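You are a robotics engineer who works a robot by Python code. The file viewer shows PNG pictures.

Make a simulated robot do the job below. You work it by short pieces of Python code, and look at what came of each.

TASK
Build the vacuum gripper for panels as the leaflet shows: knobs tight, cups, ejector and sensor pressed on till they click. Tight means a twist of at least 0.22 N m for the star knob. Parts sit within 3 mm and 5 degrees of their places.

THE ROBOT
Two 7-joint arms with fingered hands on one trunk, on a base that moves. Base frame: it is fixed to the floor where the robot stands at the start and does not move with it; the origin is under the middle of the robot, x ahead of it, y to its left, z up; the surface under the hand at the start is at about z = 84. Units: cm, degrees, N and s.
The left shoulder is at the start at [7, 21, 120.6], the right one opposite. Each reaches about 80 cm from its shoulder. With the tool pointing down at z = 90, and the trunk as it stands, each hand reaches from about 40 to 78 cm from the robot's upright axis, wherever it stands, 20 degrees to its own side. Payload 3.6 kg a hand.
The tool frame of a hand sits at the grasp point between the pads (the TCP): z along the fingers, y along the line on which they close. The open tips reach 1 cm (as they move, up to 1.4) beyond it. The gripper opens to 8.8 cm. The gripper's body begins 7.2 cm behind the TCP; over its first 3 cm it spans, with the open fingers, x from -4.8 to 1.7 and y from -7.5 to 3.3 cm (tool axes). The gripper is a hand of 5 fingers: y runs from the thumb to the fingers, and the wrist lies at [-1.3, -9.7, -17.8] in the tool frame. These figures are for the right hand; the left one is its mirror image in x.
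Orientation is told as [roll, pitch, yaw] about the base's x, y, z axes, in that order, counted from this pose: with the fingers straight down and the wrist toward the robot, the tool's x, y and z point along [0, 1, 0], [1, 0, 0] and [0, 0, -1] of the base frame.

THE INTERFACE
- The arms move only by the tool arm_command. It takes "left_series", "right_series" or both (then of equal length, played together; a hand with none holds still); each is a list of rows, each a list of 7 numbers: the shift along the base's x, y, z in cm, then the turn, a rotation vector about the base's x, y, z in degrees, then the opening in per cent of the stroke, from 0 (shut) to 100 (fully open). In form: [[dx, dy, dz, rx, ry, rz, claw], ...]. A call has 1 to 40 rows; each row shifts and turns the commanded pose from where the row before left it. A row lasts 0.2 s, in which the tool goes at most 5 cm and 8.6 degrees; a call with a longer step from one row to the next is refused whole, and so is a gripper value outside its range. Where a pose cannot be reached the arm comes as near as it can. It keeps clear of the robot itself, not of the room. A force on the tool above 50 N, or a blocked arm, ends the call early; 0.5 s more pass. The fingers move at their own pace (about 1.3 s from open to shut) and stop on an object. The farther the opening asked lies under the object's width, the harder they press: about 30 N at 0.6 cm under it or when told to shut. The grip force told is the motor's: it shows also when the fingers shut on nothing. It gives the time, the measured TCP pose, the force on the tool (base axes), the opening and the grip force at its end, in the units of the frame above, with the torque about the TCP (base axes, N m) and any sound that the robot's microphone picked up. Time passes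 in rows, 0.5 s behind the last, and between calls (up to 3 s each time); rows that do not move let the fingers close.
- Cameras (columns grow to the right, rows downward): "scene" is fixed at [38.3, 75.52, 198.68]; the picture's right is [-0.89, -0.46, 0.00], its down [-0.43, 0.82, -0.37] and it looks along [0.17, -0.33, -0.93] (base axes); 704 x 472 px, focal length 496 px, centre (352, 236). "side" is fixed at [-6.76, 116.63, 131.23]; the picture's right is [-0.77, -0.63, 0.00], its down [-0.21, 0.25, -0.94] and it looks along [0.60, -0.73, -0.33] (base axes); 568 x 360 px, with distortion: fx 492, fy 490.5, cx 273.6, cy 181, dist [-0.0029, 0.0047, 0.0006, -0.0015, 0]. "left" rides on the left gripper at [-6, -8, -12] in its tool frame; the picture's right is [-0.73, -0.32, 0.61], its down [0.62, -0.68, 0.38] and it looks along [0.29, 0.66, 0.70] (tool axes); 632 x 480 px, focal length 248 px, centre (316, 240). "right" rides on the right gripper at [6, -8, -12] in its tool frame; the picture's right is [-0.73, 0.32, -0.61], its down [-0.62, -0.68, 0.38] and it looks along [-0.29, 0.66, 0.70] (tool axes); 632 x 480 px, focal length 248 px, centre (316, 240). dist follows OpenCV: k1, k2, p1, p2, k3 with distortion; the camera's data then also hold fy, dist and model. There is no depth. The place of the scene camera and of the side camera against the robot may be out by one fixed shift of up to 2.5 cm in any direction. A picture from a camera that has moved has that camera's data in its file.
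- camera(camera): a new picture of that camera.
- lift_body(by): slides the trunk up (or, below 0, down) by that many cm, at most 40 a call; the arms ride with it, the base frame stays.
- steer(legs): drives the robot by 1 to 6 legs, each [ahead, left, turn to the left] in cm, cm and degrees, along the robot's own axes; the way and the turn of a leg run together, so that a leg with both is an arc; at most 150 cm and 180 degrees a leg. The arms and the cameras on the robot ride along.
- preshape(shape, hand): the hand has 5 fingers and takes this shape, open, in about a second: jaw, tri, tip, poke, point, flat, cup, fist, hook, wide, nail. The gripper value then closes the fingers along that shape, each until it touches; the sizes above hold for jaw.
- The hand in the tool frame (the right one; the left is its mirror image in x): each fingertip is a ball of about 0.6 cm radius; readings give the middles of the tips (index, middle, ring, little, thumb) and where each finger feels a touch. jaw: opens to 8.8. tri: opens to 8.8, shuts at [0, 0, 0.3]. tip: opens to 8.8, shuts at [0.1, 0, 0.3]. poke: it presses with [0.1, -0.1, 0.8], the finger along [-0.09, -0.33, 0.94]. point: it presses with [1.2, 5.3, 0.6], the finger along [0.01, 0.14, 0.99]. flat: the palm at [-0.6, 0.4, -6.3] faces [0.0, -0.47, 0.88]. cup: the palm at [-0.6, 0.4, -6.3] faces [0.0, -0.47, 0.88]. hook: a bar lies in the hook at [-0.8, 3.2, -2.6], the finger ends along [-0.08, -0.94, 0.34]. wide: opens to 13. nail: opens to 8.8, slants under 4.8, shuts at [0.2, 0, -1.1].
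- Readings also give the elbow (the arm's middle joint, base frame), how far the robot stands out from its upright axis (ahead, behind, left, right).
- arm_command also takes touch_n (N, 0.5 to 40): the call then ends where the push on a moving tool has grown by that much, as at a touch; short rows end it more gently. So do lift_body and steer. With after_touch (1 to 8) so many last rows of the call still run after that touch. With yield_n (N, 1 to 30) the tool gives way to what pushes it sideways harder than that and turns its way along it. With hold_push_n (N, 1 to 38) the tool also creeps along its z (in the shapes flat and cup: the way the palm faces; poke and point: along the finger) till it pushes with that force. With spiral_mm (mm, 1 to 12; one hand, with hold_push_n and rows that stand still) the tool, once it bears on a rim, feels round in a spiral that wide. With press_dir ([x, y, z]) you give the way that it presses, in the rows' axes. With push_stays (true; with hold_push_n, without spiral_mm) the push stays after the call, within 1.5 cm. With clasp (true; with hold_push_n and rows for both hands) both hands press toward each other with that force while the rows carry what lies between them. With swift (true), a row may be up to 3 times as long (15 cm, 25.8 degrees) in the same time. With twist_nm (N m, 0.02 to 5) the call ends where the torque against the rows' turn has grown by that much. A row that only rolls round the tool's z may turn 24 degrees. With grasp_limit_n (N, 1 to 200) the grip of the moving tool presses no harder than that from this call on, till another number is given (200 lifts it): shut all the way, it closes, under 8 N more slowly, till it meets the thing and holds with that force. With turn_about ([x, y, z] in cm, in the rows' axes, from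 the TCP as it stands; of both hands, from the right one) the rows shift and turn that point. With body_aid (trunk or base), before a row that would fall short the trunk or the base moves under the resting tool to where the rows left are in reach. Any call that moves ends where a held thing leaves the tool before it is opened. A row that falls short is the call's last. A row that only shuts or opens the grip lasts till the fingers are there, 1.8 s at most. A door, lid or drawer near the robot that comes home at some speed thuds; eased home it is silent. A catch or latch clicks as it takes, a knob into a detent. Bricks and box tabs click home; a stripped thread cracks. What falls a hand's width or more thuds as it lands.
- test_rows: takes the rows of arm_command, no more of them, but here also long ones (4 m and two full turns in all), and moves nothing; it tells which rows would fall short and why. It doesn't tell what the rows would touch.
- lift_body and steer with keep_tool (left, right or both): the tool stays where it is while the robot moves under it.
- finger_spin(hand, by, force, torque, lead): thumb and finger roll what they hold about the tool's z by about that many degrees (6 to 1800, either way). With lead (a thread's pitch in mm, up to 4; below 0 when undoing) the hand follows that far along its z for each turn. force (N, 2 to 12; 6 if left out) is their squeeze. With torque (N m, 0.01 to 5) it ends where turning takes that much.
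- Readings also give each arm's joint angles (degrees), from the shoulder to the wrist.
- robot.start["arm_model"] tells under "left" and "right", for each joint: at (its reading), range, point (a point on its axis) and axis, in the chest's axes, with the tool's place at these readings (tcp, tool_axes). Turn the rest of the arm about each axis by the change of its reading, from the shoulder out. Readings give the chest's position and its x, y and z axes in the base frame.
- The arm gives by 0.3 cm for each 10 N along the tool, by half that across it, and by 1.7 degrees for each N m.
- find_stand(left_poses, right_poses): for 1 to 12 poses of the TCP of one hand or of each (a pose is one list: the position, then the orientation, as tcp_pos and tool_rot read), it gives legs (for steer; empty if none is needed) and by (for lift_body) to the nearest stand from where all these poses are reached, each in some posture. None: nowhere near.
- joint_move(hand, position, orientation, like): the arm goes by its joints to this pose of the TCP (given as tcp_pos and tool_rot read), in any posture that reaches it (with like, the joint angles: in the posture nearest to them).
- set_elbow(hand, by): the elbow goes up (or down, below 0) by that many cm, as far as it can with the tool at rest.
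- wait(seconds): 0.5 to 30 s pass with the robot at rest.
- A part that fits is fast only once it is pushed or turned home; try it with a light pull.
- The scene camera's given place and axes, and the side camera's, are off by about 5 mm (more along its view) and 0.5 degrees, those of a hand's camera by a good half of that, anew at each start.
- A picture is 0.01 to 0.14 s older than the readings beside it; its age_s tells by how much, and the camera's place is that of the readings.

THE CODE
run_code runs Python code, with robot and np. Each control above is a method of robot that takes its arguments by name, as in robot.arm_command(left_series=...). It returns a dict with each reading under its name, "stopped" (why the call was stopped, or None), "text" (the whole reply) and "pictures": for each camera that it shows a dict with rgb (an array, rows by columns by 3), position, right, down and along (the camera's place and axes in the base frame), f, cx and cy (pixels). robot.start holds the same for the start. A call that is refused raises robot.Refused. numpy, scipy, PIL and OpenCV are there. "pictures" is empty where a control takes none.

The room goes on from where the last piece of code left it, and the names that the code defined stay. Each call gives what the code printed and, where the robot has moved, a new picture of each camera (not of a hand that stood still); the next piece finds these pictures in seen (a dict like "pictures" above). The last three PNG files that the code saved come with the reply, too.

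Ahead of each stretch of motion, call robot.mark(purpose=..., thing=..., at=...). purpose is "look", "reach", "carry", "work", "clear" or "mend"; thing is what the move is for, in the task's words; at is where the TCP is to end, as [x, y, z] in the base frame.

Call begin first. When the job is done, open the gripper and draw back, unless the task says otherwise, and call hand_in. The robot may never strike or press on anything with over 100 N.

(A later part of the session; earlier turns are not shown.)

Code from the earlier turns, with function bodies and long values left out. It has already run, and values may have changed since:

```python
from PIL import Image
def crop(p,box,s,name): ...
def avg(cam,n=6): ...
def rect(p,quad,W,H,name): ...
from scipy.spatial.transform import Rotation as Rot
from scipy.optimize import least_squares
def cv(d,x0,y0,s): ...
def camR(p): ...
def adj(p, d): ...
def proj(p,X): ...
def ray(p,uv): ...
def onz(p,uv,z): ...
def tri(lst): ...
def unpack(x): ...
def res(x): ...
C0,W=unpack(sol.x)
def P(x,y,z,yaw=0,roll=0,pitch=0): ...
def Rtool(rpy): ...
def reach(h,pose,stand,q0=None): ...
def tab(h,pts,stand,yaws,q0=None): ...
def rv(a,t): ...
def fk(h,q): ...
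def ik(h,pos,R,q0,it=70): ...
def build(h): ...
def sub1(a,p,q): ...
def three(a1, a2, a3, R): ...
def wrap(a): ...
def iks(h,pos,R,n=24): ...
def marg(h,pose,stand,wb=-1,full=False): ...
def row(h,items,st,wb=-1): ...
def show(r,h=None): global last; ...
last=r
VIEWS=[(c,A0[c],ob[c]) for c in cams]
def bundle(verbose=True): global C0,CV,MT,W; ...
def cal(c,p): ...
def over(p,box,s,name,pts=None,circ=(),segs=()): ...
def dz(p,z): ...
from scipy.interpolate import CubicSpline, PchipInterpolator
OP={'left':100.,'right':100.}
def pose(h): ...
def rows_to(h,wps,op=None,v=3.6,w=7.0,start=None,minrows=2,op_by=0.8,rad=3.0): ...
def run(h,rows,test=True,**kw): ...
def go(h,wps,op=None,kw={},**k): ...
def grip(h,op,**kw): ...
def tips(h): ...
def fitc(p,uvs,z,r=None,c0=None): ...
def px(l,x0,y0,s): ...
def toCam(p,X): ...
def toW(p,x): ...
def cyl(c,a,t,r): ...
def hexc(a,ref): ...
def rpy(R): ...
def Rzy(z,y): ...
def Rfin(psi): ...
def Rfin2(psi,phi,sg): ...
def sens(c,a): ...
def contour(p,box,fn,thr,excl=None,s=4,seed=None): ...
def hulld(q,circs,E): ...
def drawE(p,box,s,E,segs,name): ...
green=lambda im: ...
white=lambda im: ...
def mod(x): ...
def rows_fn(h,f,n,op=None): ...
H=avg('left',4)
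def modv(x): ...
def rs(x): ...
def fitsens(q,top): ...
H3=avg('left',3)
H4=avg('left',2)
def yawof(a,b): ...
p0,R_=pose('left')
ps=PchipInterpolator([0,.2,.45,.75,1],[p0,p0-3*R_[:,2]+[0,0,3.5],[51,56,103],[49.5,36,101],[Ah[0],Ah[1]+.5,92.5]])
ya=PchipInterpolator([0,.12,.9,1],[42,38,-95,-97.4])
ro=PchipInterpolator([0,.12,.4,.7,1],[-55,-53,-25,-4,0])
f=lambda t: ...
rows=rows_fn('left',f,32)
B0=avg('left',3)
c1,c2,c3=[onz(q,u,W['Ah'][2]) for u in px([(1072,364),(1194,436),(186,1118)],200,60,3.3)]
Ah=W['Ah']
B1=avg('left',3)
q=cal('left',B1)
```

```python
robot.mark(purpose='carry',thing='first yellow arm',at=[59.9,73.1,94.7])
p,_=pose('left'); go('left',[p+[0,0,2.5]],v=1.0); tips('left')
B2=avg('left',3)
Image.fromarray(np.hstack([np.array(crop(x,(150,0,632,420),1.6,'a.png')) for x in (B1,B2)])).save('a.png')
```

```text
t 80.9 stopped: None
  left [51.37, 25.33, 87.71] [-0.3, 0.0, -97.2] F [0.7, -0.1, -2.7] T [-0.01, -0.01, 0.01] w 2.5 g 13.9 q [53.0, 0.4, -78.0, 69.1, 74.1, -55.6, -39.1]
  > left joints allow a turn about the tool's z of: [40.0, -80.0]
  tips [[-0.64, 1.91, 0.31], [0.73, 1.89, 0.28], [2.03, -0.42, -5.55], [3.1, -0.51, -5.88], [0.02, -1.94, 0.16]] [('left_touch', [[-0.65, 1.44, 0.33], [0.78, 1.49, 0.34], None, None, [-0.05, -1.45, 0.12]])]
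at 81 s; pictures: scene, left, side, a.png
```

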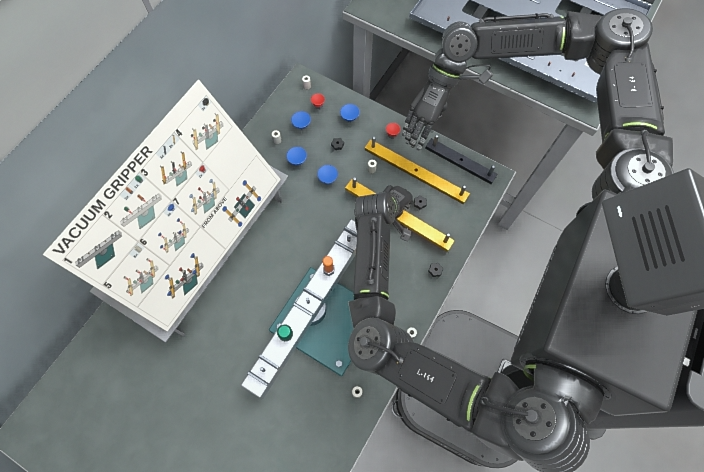

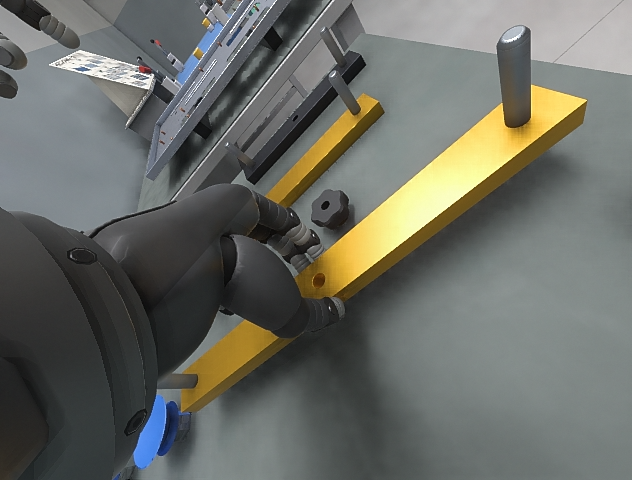

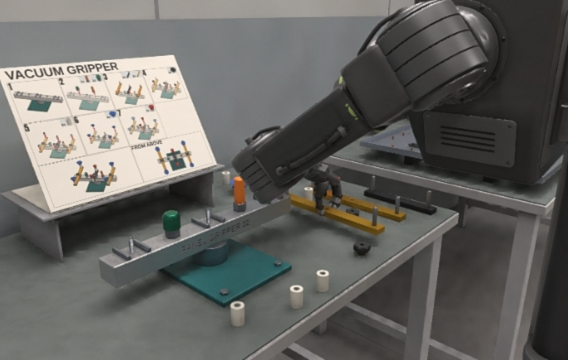

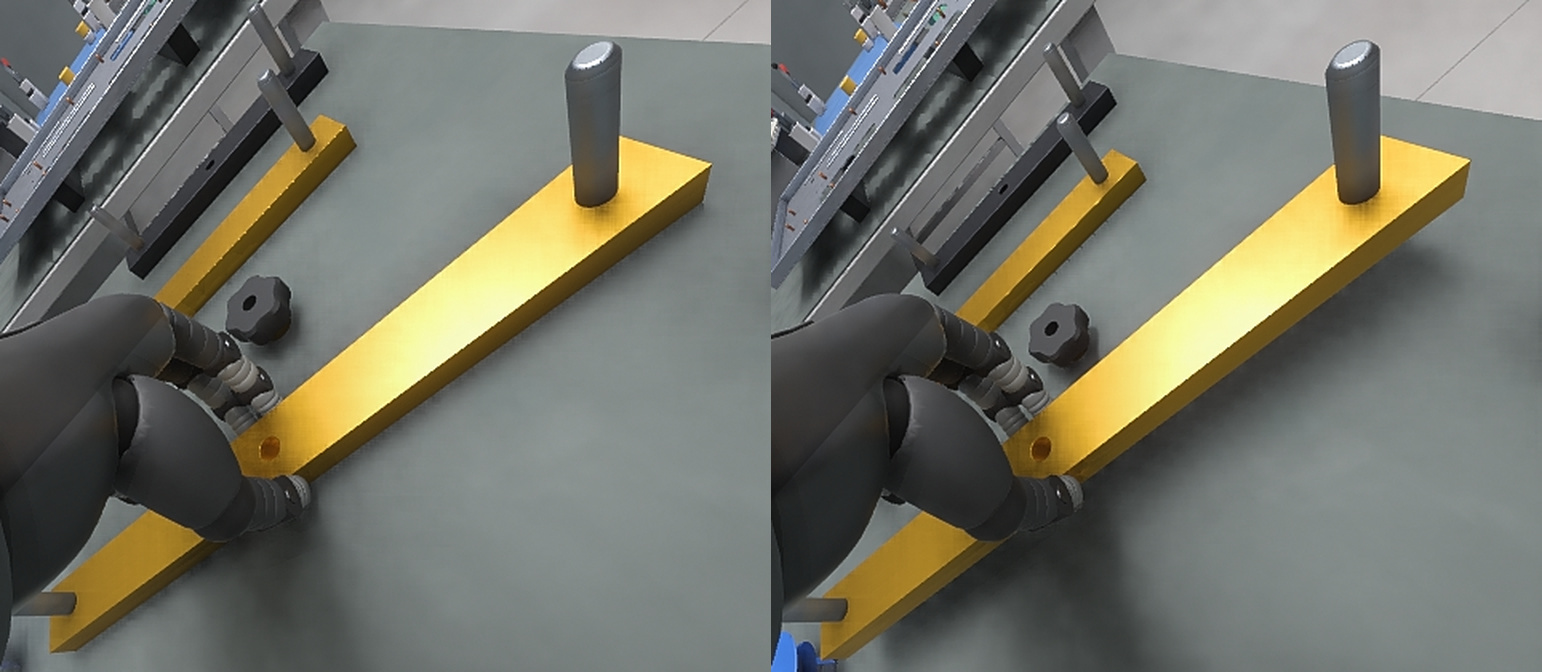

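```python
tL=W['tL']
go('left',[(51.6,26.5,97,-97),(53,37,103.3,-96),(58.5,69.5,103.3,-93.4),(tL[0],tL[1],101,-93.3),(tL[0],tL[1],97.9,-93.3)],v=3.0); tips('left')
B3=avg('left',3); q=cal('left',B3); Hs=avg('scene',4); Hd=avg('side',4)
over(q,(150,0,632,440),3,'a.png',pts={k:W[k] for k in ['tL','tM','cLf','cLn']})
crop(Hd,(60,190,220,290),8,'b.png')
```

```text
t 86.9 stopped: None
  left [59.89, 73.03, 97.95] [0.3, -0.2, -93.3] F [-0.2, 0.6, -3.1] T [-0.02, -0.01, 0.0] w 2.5 g 14.3 q [72.5, 57.3, -84.5, 72.2, 121.8, -73.3, -88.2]
  > left joints allow a turn about the tool's z of: [10.0, -200.0]
  tips [[-0.64, 1.91, 0.31], [0.73, 1.89, 0.28], [2.09, -0.28, -5.53], [3.15, -0.37, -6.01], [0.05, -1.89, 0.23]] [('left_touch', [[-0.64, 1.49, 0.33], [0.82, 1.4, 0.25], None, None, [0.01, -1.46, 0.2]])]
at 87 s; pictures: scene, left, side, a.png, b.png
```

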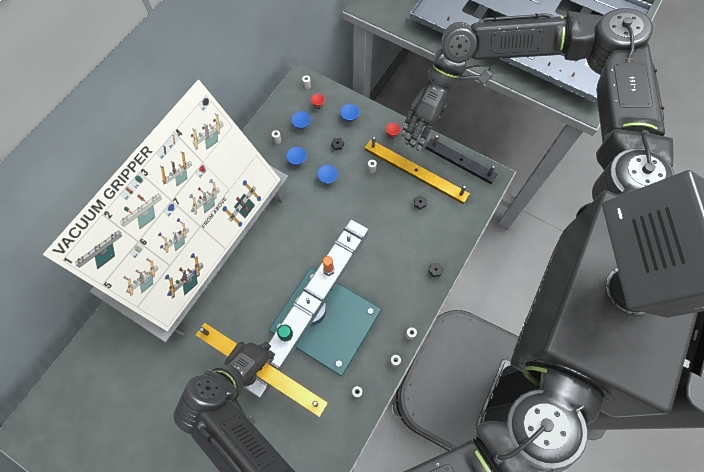

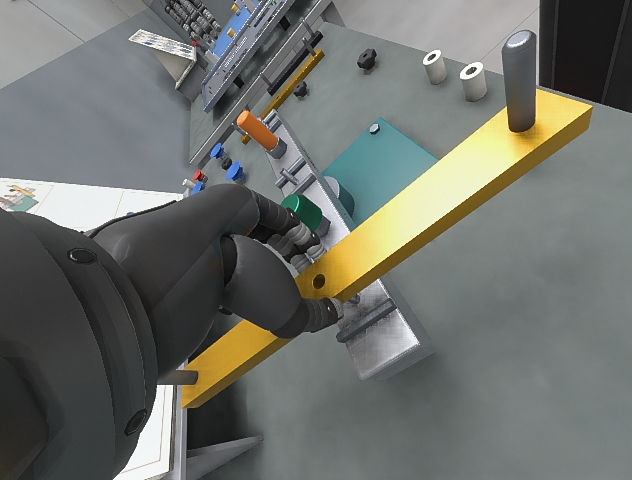

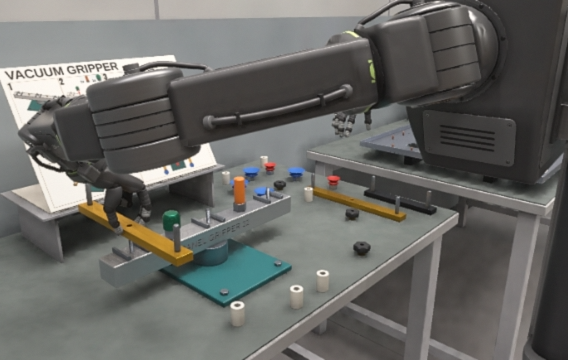

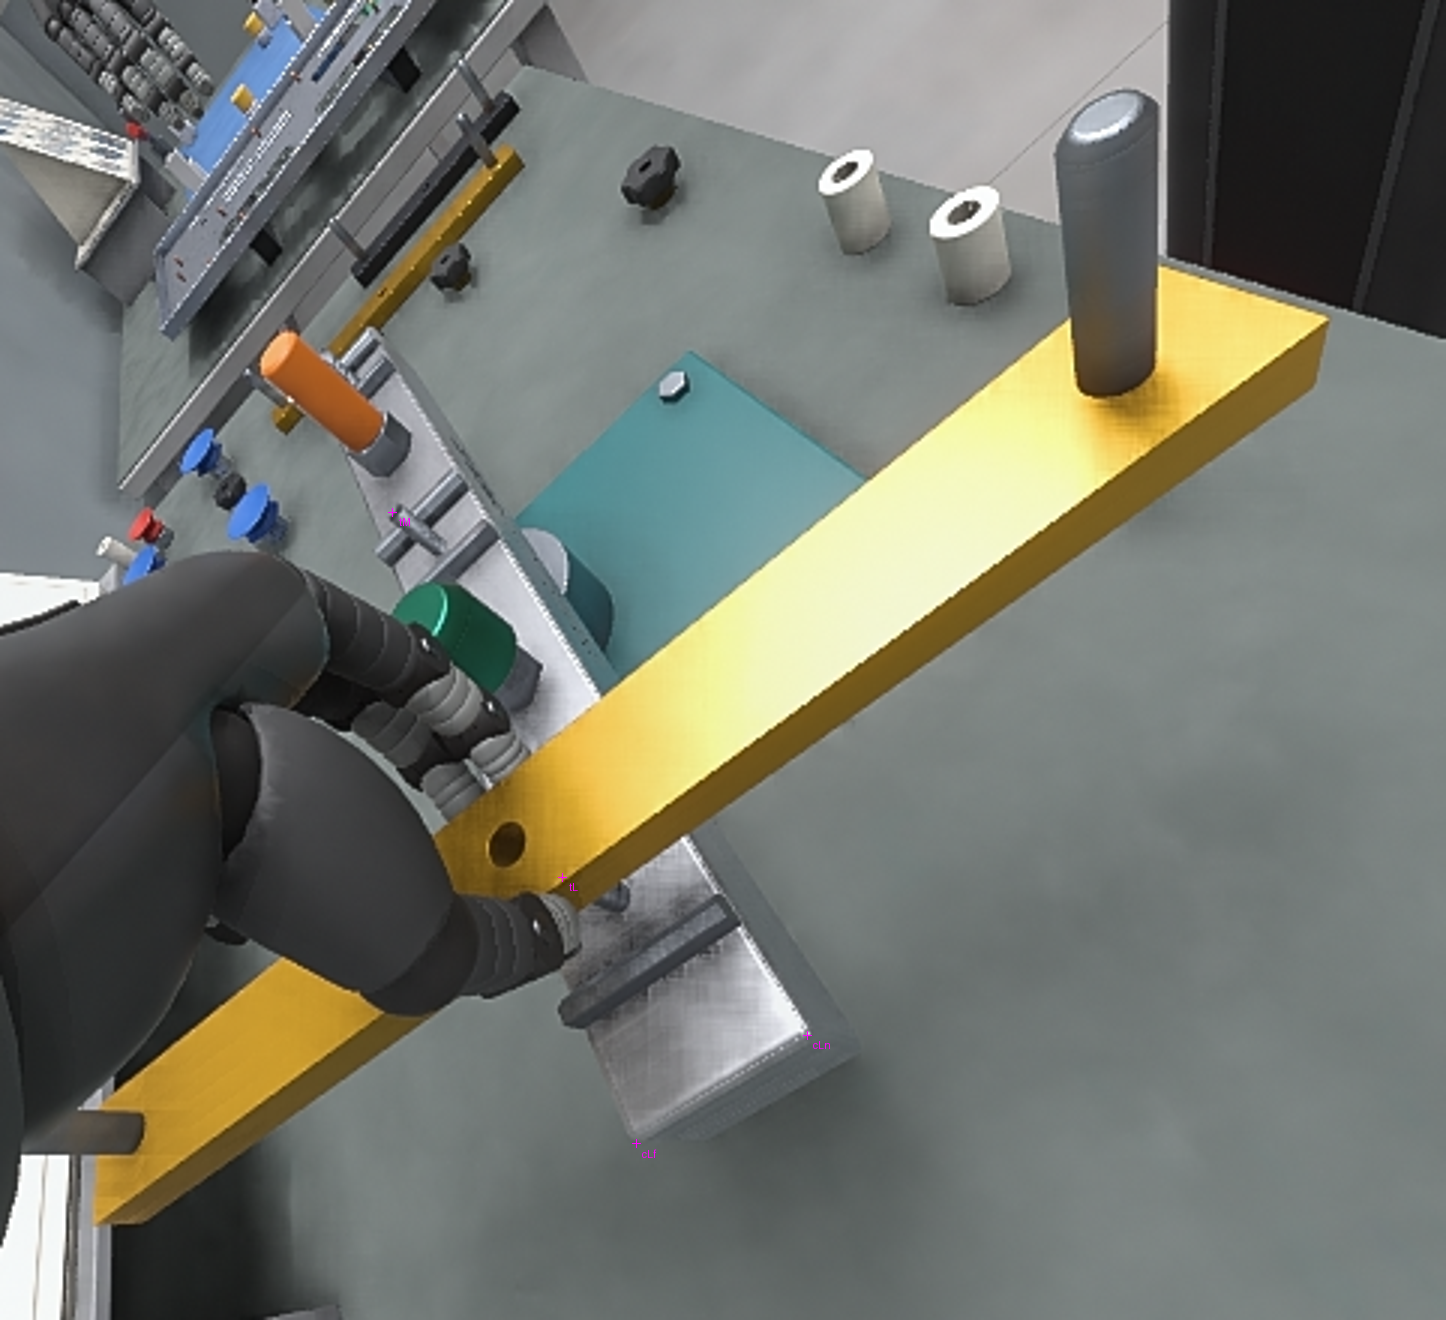

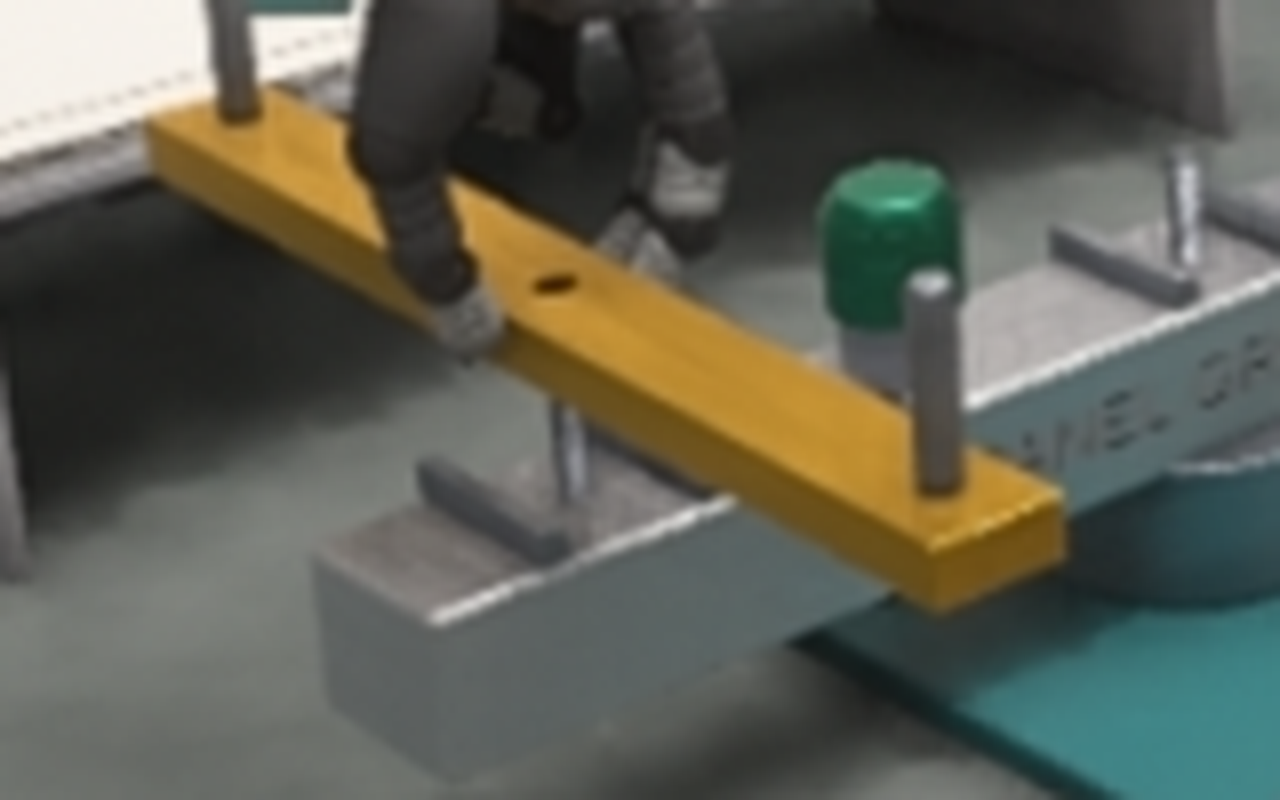

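```python
def reg(c,p,o,sig=0.35,verbose=True):
    """re-register one hand view on known fixed points"""
    q=cal(c,p); ks=list(o); X=np.array([W[k] if isinstance(k,str) else k for k in ks]); U=np.array([o[k] for k in ks])
    s=least_squares(lambda d:np.r_[((np.atleast_2d(proj(adj(q,d),X))-U)/sig).ravel(),d/.09],np.zeros(6),loss='soft_l1')
    if verbose: print('reg',s.x,np.round(s.fun[:-6]*sig,1))
    return adj(q,s.x)
def fitbar(obs,c0,yaw0,half=14.8,pin=13.22):
    M=dict(h=(0,0,0),pn=(-pin,0,4.14),pf=(pin,0,4.14),npt=(-half,1.4,0),npb=(-half,1.4,-1.4),nmt=(-half,-1.4,0),nmb=(-half,-1.4,-1.4),fpt=(half,1.4,0),fpb=(half,1.4,-1.4),fmt=(half,-1.4,0),fmb=(half,-1.4,-1.4))
    def rs(x):
        R=Rot.from_euler('xyz',x[3:],degrees=True).as_matrix()
        return np.concatenate([(proj(q,x[:3]+R@M[k])-o[k])*(2 if k=='h' else 1) for q,o in obs for k in o])
    s=least_squares(rs,np.r_[c0,0,0,yaw0],loss='soft_l1'); x=s.x; R=Rot.from_euler('xyz',x[3:],degrees=True).as_matrix()
    print('bar',x,'hole bottom',x[:3]+R@[0,0,-1.4],'res',np.round(s.fun,1)); return x,x[:3]+R@[0,0,-1.4]
q=reg('left',B3,cv(dict(cLn=(808,1033),cLf=(636,1140),tM=(395,513),s4=(846,173),k3=(644,166),bo1=(672,384)),150,0,3))
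oh=cv(dict(h=(506,844),pn=(1105,118),npt=(1329,321),npb=(1313,386),fpt=(97,1224),fpb=(144,1223)),150,0,3)
os_=cv(dict(h=(556,285),pn=(929,280),npt=(932,548),nmt=(1061,492),fpt=(146,122),fmt=(272,87)),60,190,8)
fitbar([(q,oh)],[59.9,73.1,98.1],-3.4); x,hb=fitbar([(q,oh),(C0['side'],os_)],[59.9,73.1,98.1],-3.4); print(W['tL'])
print((proj(q,dz(W['tL'],92.9))-[150,0])*3,(proj(C0['side'],dz(W['tL'],92.9))-[60,190])*8)
```

```text
reg [-0.05  0.01 -0.11  0.03  0.05  0.02] [-0.5 -0.1  0.4  0.2 -0.4  0.   0.  -0.7  0.5  0.1  0.1  0.3]
bar [59.73 73.18 98.08  2.68 -0.77 -3.67] hole bottom [59.76 73.24 96.69] res [ 0.7  1.8  0.2 -0.6 -1.4 -1.3  0.1  1.2 -1.3 -0.5  0.3 -0.6]
bar [59.75 73.19 98.09  2.38 -0.66 -3.68] hole bottom [59.77 73.25 96.69] res [ 0.4  2.4  0.4 -0.6 -1.4 -1.2  0.1  1.2 -0.9 -0.3  0.6 -0.6  0.3  0.1  0.9  0.8  0.  -1.1 -0.9  0.1  0.8 -0.7 -0.8  0.2]
[59.9  73.09 95.64]
[622.44 900.85] [580.67 502.52]
at 87 s; pictures: none, as the robot has not moved
```

```python
rows=[[0.13,-0.16,-0.4,0,0,0.25,0]]+[[0,0,-0.3,0,0,0,0]]*11
run('left',rows,touch_n=4); tips('left')
B4=avg('left',3); Hd=avg('side',3)
crop(B4,(230,200,450,400),5,'a.png'); crop(Hd,(60,190,220,290),8,'b.png')
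```

```text
t 89.9 stopped: stopped in row 12 (left hand): the force on the tool changed by as much as was asked; the commanded pose now lies on the row's line, as far along as the tool got
  left [59.98, 72.89, 94.73] [0.3, -0.1, -93.4] F [-1.2, 0.3, -3.2] T [0.03, 0.05, 0.01] w 2.51 g 13.9 q [69.0, 55.0, -84.0, 68.8, 121.4, -71.5, -91.0]
  > left joints allow a turn about the tool's z of: [20.0, -60.0]
  > stopped in row 12 (left hand): the force on the tool changed by as much as was asked; the commanded pose now lies on the row's line, as far along as the tool got
  tips [[-0.68, 1.81, 0.28], [0.73, 1.89, 0.28], [2.09, -0.28, -5.53], [3.15, -0.37, -6.01], [0.03, -1.91, 0.22]] [('left_touch', [[-0.73, 1.51, 0.34], [0.78, 1.48, 0.34], None, None, [-0.07, -1.5, 0.25]])]
at 90 s; pictures: scene, left, side, a.png, b.png
```

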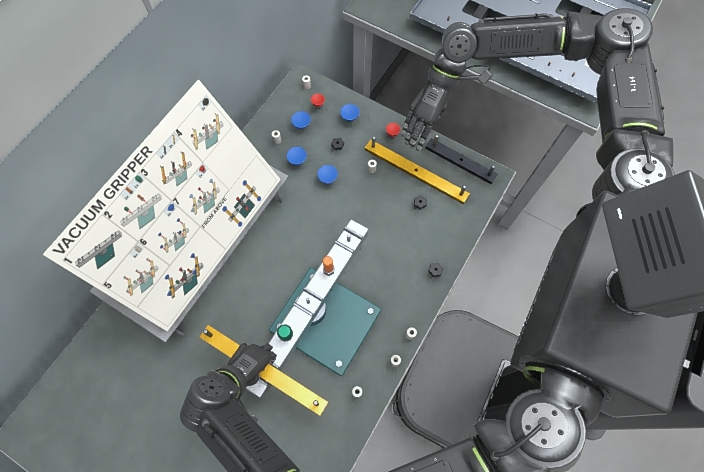

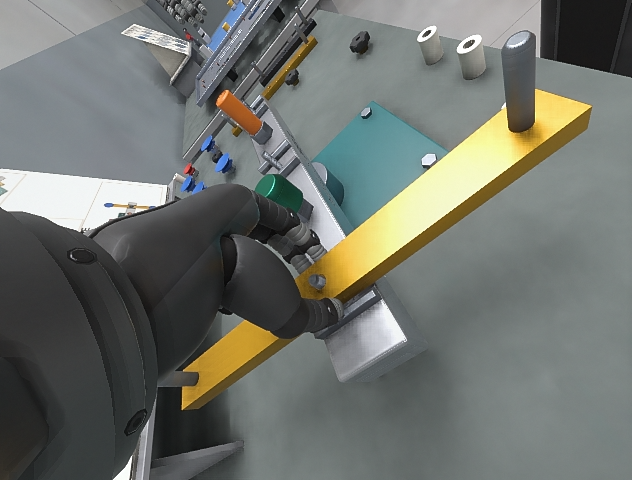

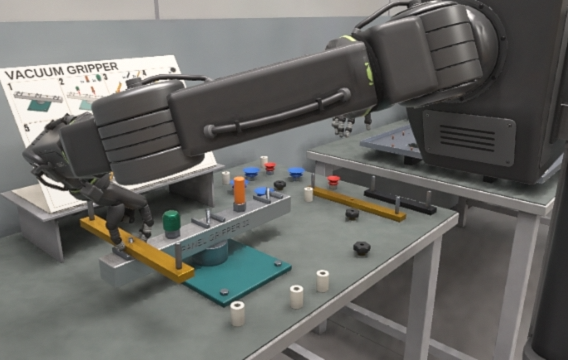

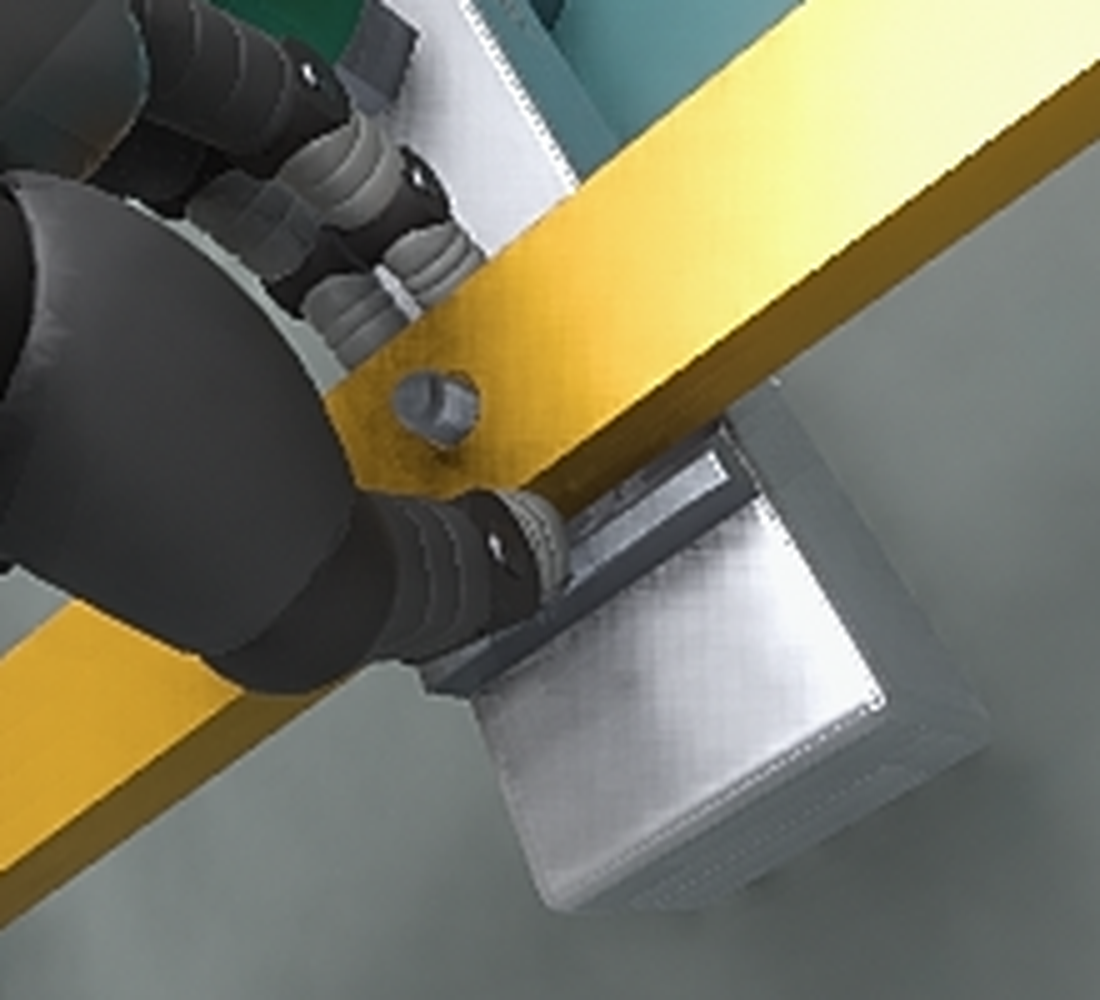

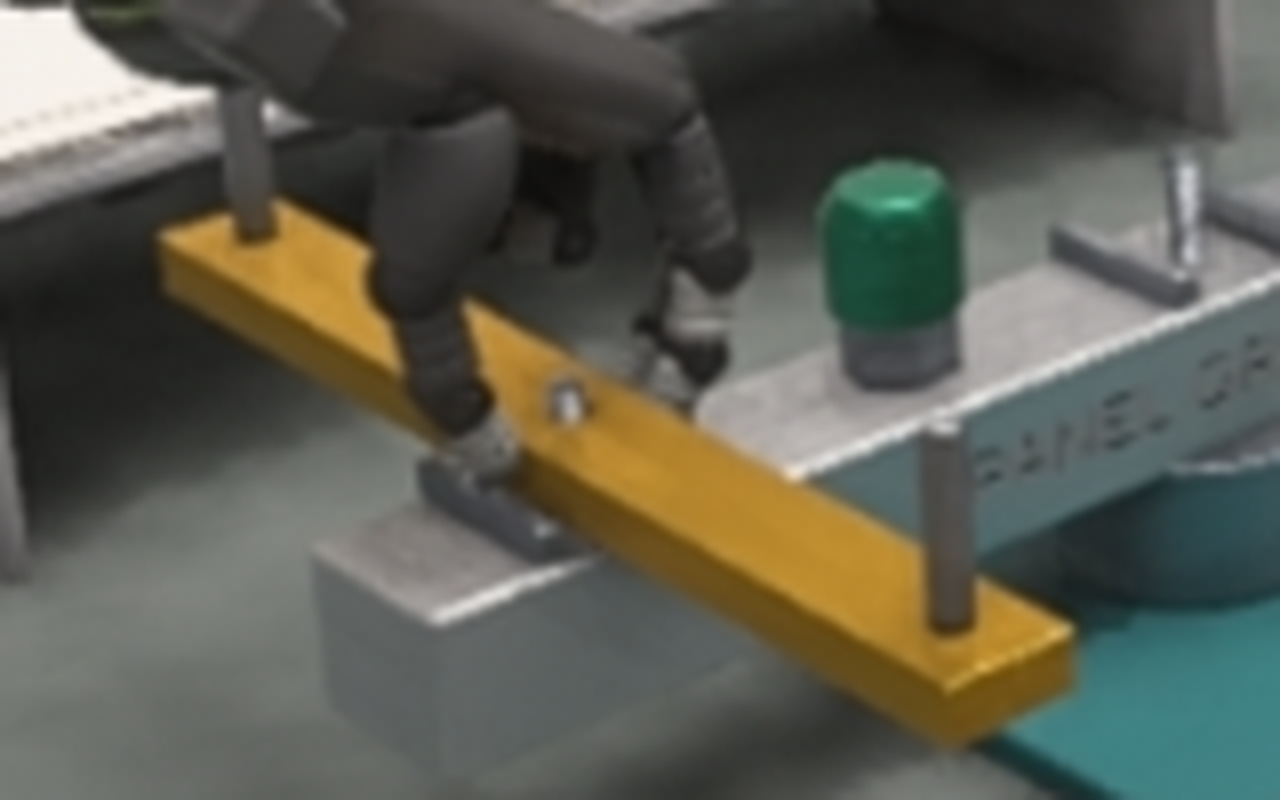

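```python
robot.mark(purpose='clear',thing='first yellow arm',at=[53,77,105])
run('left',[[0,0,0,0,0,0,30],[0,0,0,0,0,0,34],[0,0,0,0,0,0,42]],test=False)
go('left',[(60,73,100.5),(53,77,105,-75)],rad=2.5)
Hd=avg('side',3); Hs=avg('scene',3); B5=avg('left',3)
crop(Hd,(60,190,220,290),8,'b.png'); crop(B5,(200,0,632,440),3,'a.png')
```

```text
t 91.5 stopped: None
  left [59.96, 72.92, 94.76] [0.3, -0.2, -93.4] F [0.8, -1.0, 0.2] T [-0.04, -0.01, 0.01] w 3.64 g 0.0 q [68.9, 55.0, -83.9, 68.6, 121.5, -71.6, -91.2]
  > left joints allow a turn about the tool's z of: [20.0, -60.0]
t 93.6 stopped: None
  left [53.08, 76.95, 105.17] [0.1, 0.0, -74.9] F [-0.2, 0.6, 0.3] T [0.01, -0.02, 0.02] w 3.64 g 0.0 q [73.4, 79.6, -78.9, 97.5, 119.7, -66.8, -65.7]
  > left joints allow a turn about the tool's z of: [20.0, -110.0]
at 94 s; pictures: scene, left, side, b.png, a.png
```

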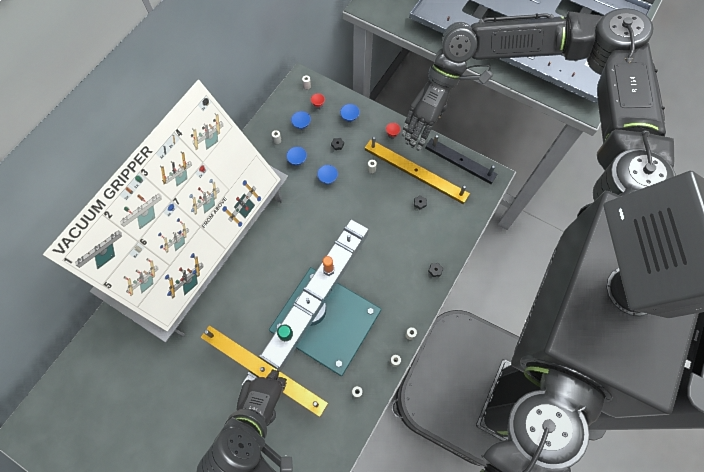

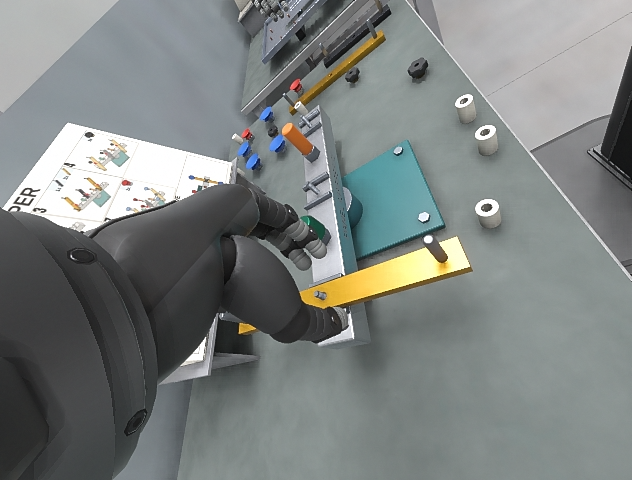

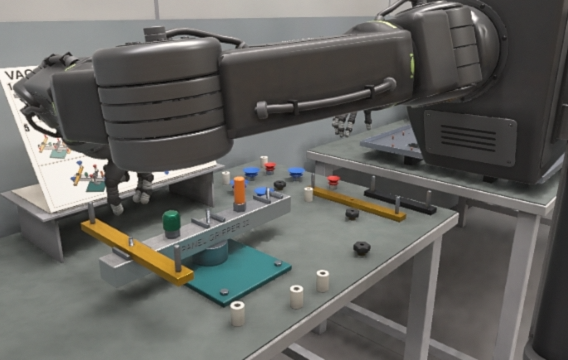

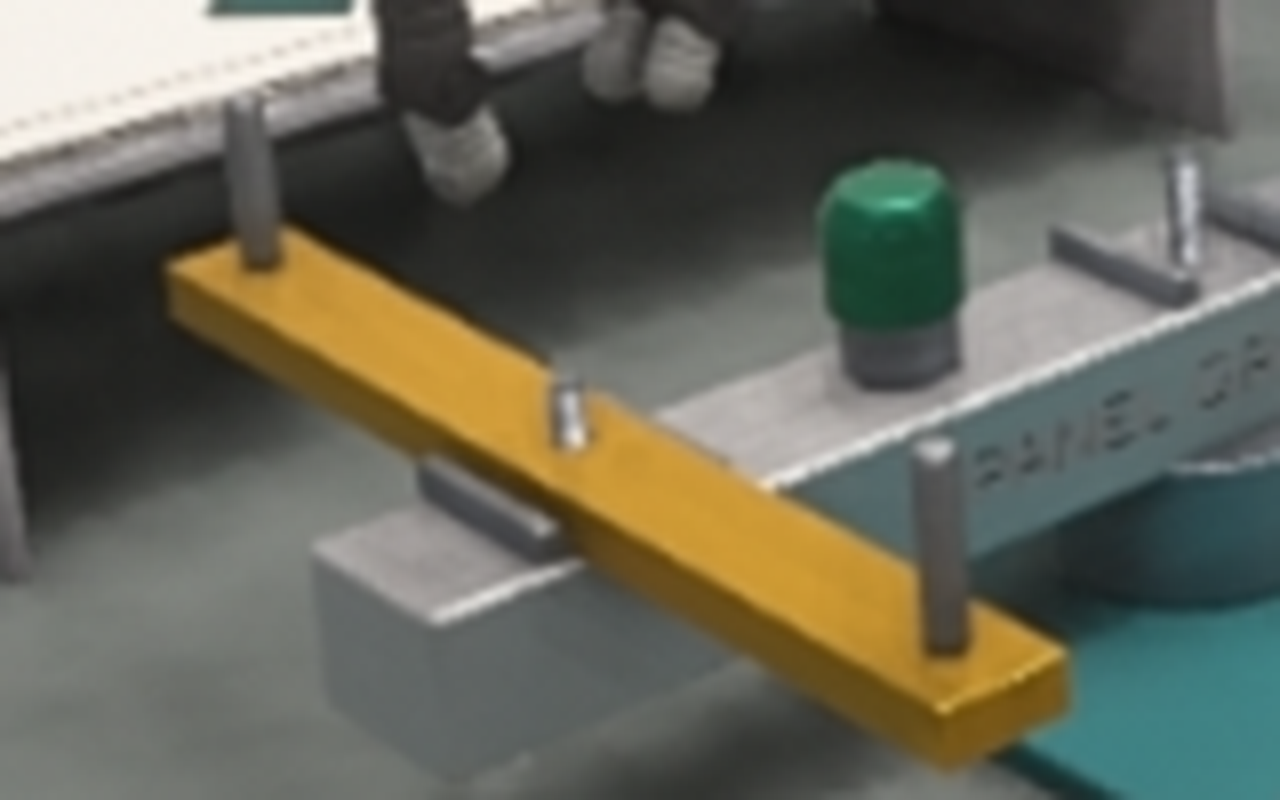

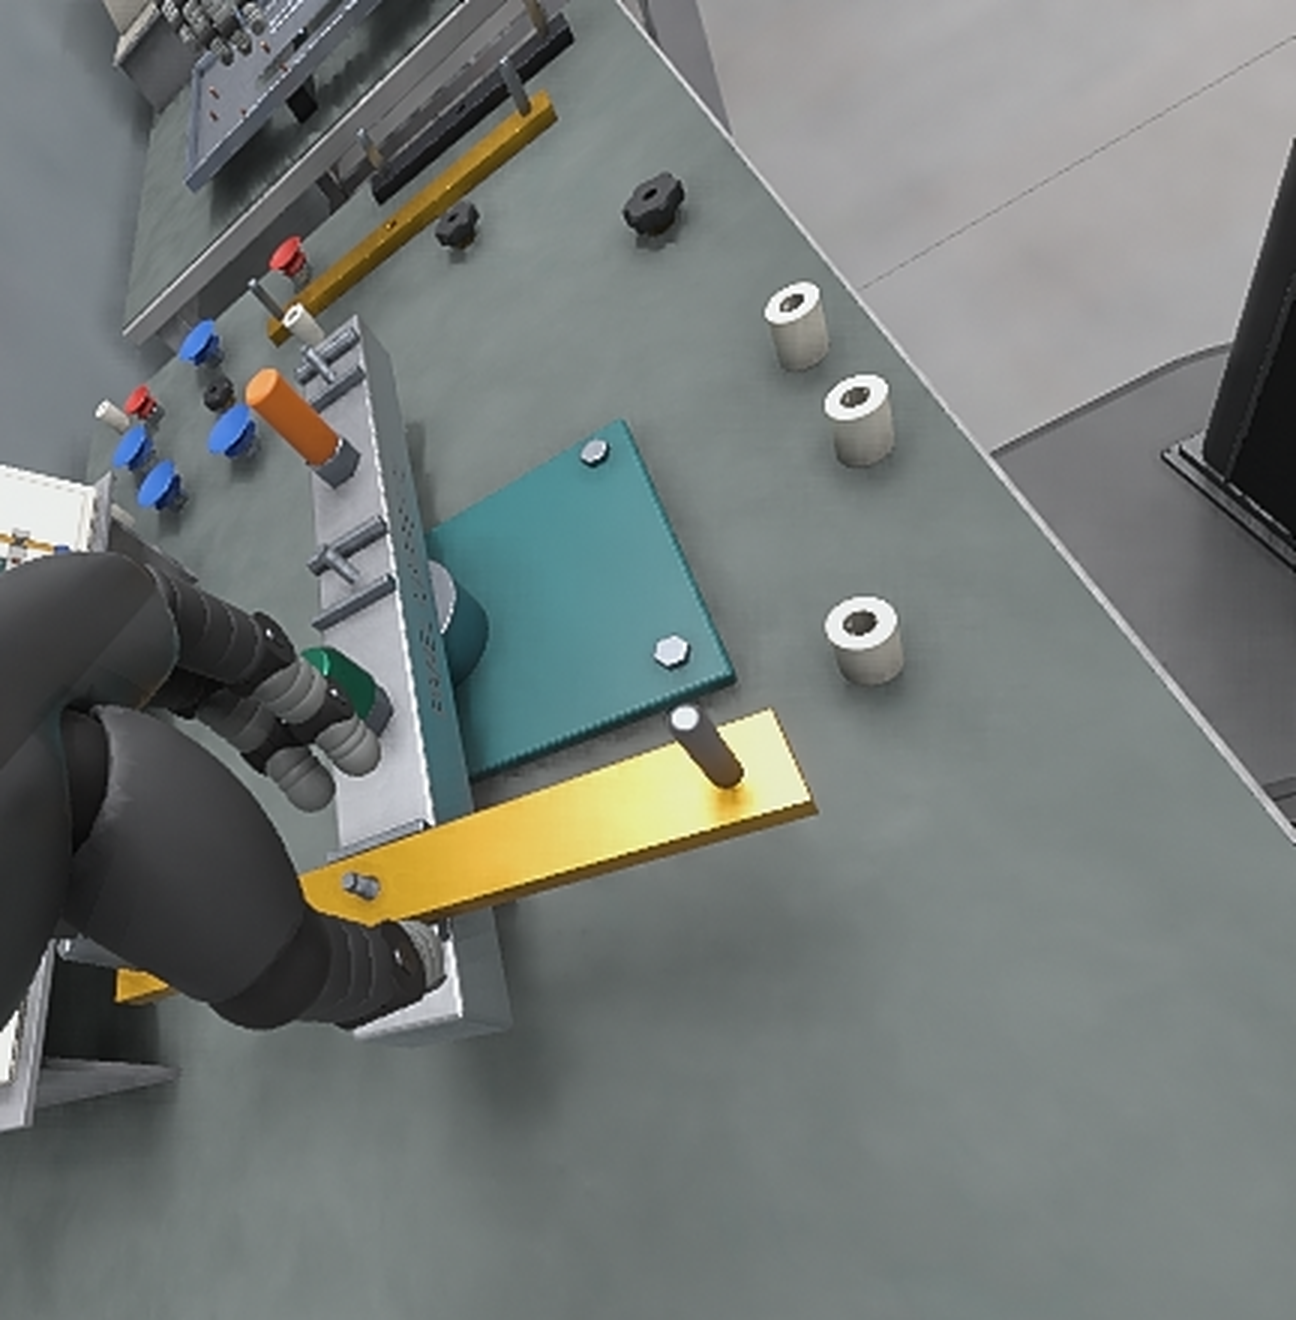

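```python
q=reg('left',B5,cv(dict(s4=(792,302),s6=(861,623),bo1=(594,451),bo2=(671,650),k3=(648,192),tL=(351,884),cRn=(357,316)),200,0,3))
os_=cv(dict(pn=(934,447),pf=(248,101),npt=(941,711),nmt=(1066,651),fpt=(165,267),fmt=(292,226)),60,190,8)
xA,_=fitbar([(q,cv(dict(pn=(685,717),npt=(813,800),nmt=(773,709),fpt=(115,1002)),200,0,3)),(C0['side'],os_)],[59.9,73.1,94.3],-3.4)
print('s5',onz(q,px([(855,397)],200,0,3)[0],87.37))
Bh=W['Bh']; robot.mark(purpose='reach',thing='second yellow arm',at=[Bh[0],Bh[1],85.2])
r=show(robot.preshape(shape='tri',hand='right'),'right'); OP['right']=100
go('right',[(Bh[0],Bh[1],92,85.1),(Bh[0],Bh[1],85.2,85.1)],op=52,v=3,op_by=.6)
C1=avg('right',3); q=cal('right',C1)
over(q,(0,0,482,440),3,'a.png',pts={**{k:W[k] for k in ['Bh','Bn','Bf','k2','k3','s4','tR']},**{str(i):pose('right')[0]+pose('right')[1]@np.array(t) for i,t in enumerate(last['right_fingertips'])}})
```

```text
reg [-0.04 -0.03 -0.01 -0.01 -0.    0.08] [ 0.  -0.2  0.   0.  -0.1 -0.1  0.1  0.4  0.7  0.4 -0.2 -0.4 -0.4  0. ]
bar [59.79 73.19 94.58  1.07  0.01 -3.8 ] hole bottom [59.79 73.21 93.18] res [ 2.  -0.  -0.8 -0.4 -0.1  1.3  0.9 -0.1  0.8  0.3 -0.5 -0.2  0.1 -1.3 -0.6 -0.5  1.1 -0.6 -0.9  0.4]
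s5 [36.51 57.41 87.37]
t 94.5 stopped: None
  right [52.51, 10.82, 103.98] [0.0, 0.2, 85.2] F [0.2, 1.0, 0.3] T [0.02, 0.0, 0.02] w 8.62 g 0.0 q [86.6, 75.6, -96.0, 99.4, 122.7, -65.5, -71.5]
t 96.9 stopped: None
  right [53.03, 10.66, 85.34] [0.0, 0.1, 85.2] F [-0.2, -0.4, -0.2] T [-0.01, 0.03, -0.01] w 4.57 g 0.1 q [64.4, 62.3, -100.0, 79.8, 129.1, -48.3, -93.7]
  > right joints allow a turn about the tool's z of: [30.0, -110.0]
at 97 s; pictures: scene, right, side, a.png
```

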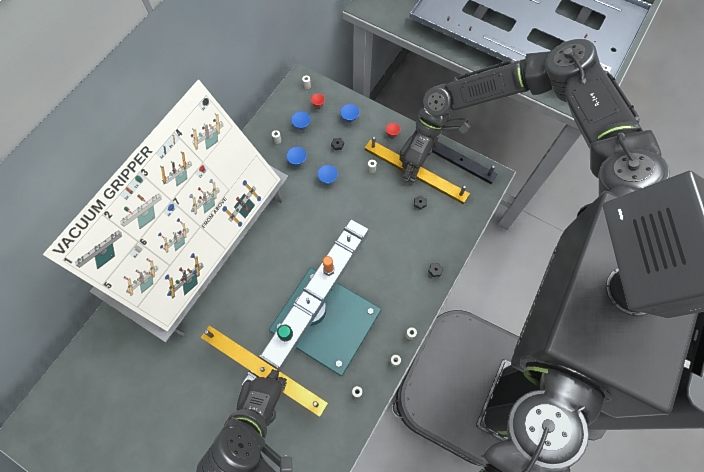

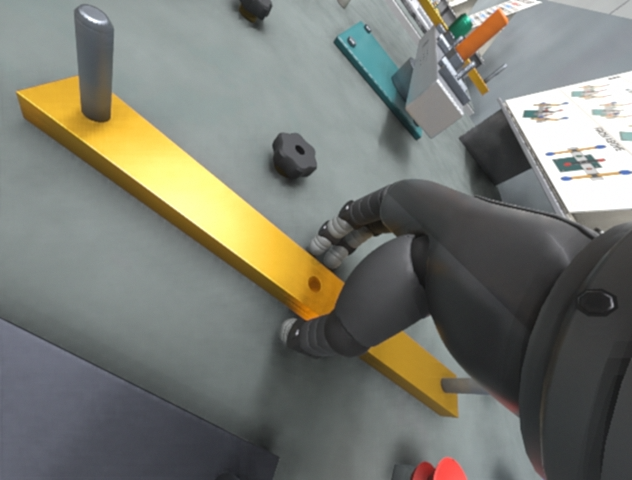

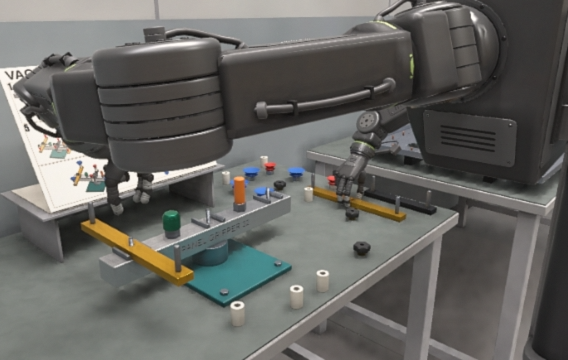

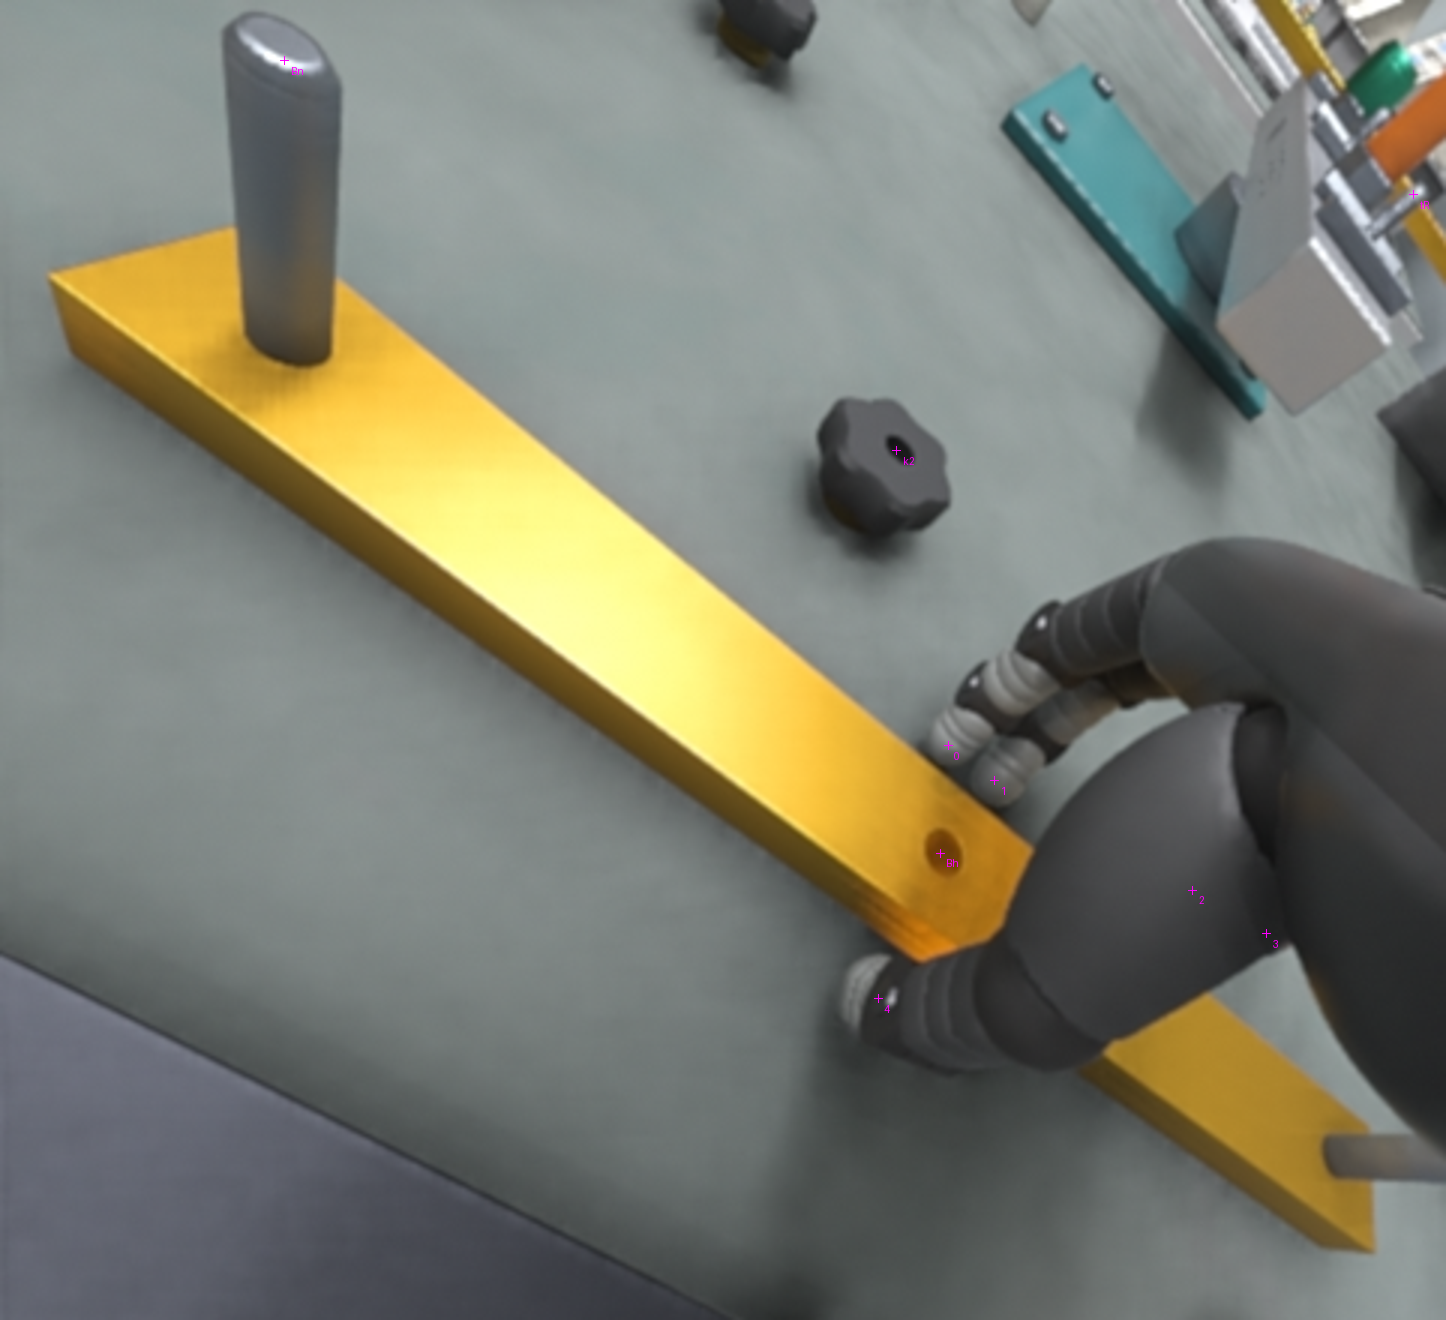

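```python
VIEWS.append(('right',C1,cv(dict(Bh=(944,852),Bn=(283,47),k2=(899,450),bo1=(1058,122),cRn=(1311,243),cRf=(1389,345)),0,0,3))); bundle()
def barsegs(c,yaw,half=14.8,pin=13.22,R=None):
    R=Rot.from_euler('z',yaw,degrees=True).as_matrix() if R is None else R; T=lambda l:np.array(c)+np.array(l,float)@R.T
    sg=[T([(-half,1.4,0),(half,1.4,0),(half,-1.4,0),(-half,-1.4,0),(-half,1.4,0),(-half,1.4,-1.4),(half,1.4,-1.4)]),T([(-half,1.4,-1.4),(-half,-1.4,-1.4)])]
    for s_ in (-1,1): sg.append(cyl(T([(s_*pin,0,4.14)])[0],R[:,2],0,.3))
    sg.append(cyl(c,R[:,2],0,.48)); return sg
q=reg('left',B5,cv(dict(s4=(792,302),s6=(861,623),bo1=(594,451),bo2=(671,650),k3=(648,192),tL=(351,884),cRn=(357,316)),200,0,3))
sg=barsegs(dz(W['tL'],94.35),-3.43)
over(q,(230,220,490,350),5.5,'a.png',segs=sg)
sD=dict(C0['side']); sD['rgb']=Hd['rgb']; over(sD,(70,195,205,295),9,'b.png',segs=sg)
sH=dict(C0['scene']); sH['rgb']=Hs['rgb']; over(sH,(195,320,335,420),9,'c.png',segs=sg)
```

```text
cost 71.4 {'scene': [0.09, -0.09, -0.02, -0.28, 0.08, -0.16], 'side': [-0.1, -0.02, -0.15, -0.05, 0.15, 0.21], 'left': [0.16, 0.28, -0.38, -0.09, -0.01, 0.06], 'right': [-0.18, 0.2, 0.47, 0.26, 0.03, 0.1], 'shift': [0.1, -0.26, 1.01]}
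per view [[ 0.03 -0.02  0.01  0.    0.   -0.04]
 [ 0.04  0.06  0.08 -0.05  0.06  0.02]
 [-0.04  0.01  0.06 -0.02 -0.01 -0.05]]
left {'Ah': [-0.1, 0.0], 'An': [0.0, -0.1], 'Af': [-0.1, -0.1], 'k2': [0.0, 0.0], 'Bn': [-0.0, 0.3], 'Cn': [-0.1, -0.1], 'Ch': [0.1, -0.1], 'Cf': [0.3, 0.1]}
right {'Bh': [-0.1, 0.1], 'Bn': [-0.0, 0.1], 'k2': [0.1, -0.2], 'bo1': [-0.3, 0.2], 'cRn': [0.3, -0.1], 'cRf': [-0.2, -0.1]}
reg [-0.04 -0.04  0.   -0.01 -0.    0.08] [ 0.  -0.1  0.   0.  -0.1 -0.2  0.1  0.3  0.7  0.5 -0.2 -0.4 -0.4  0.1]
at 97 s; pictures: a.png, b.png, c.png
```

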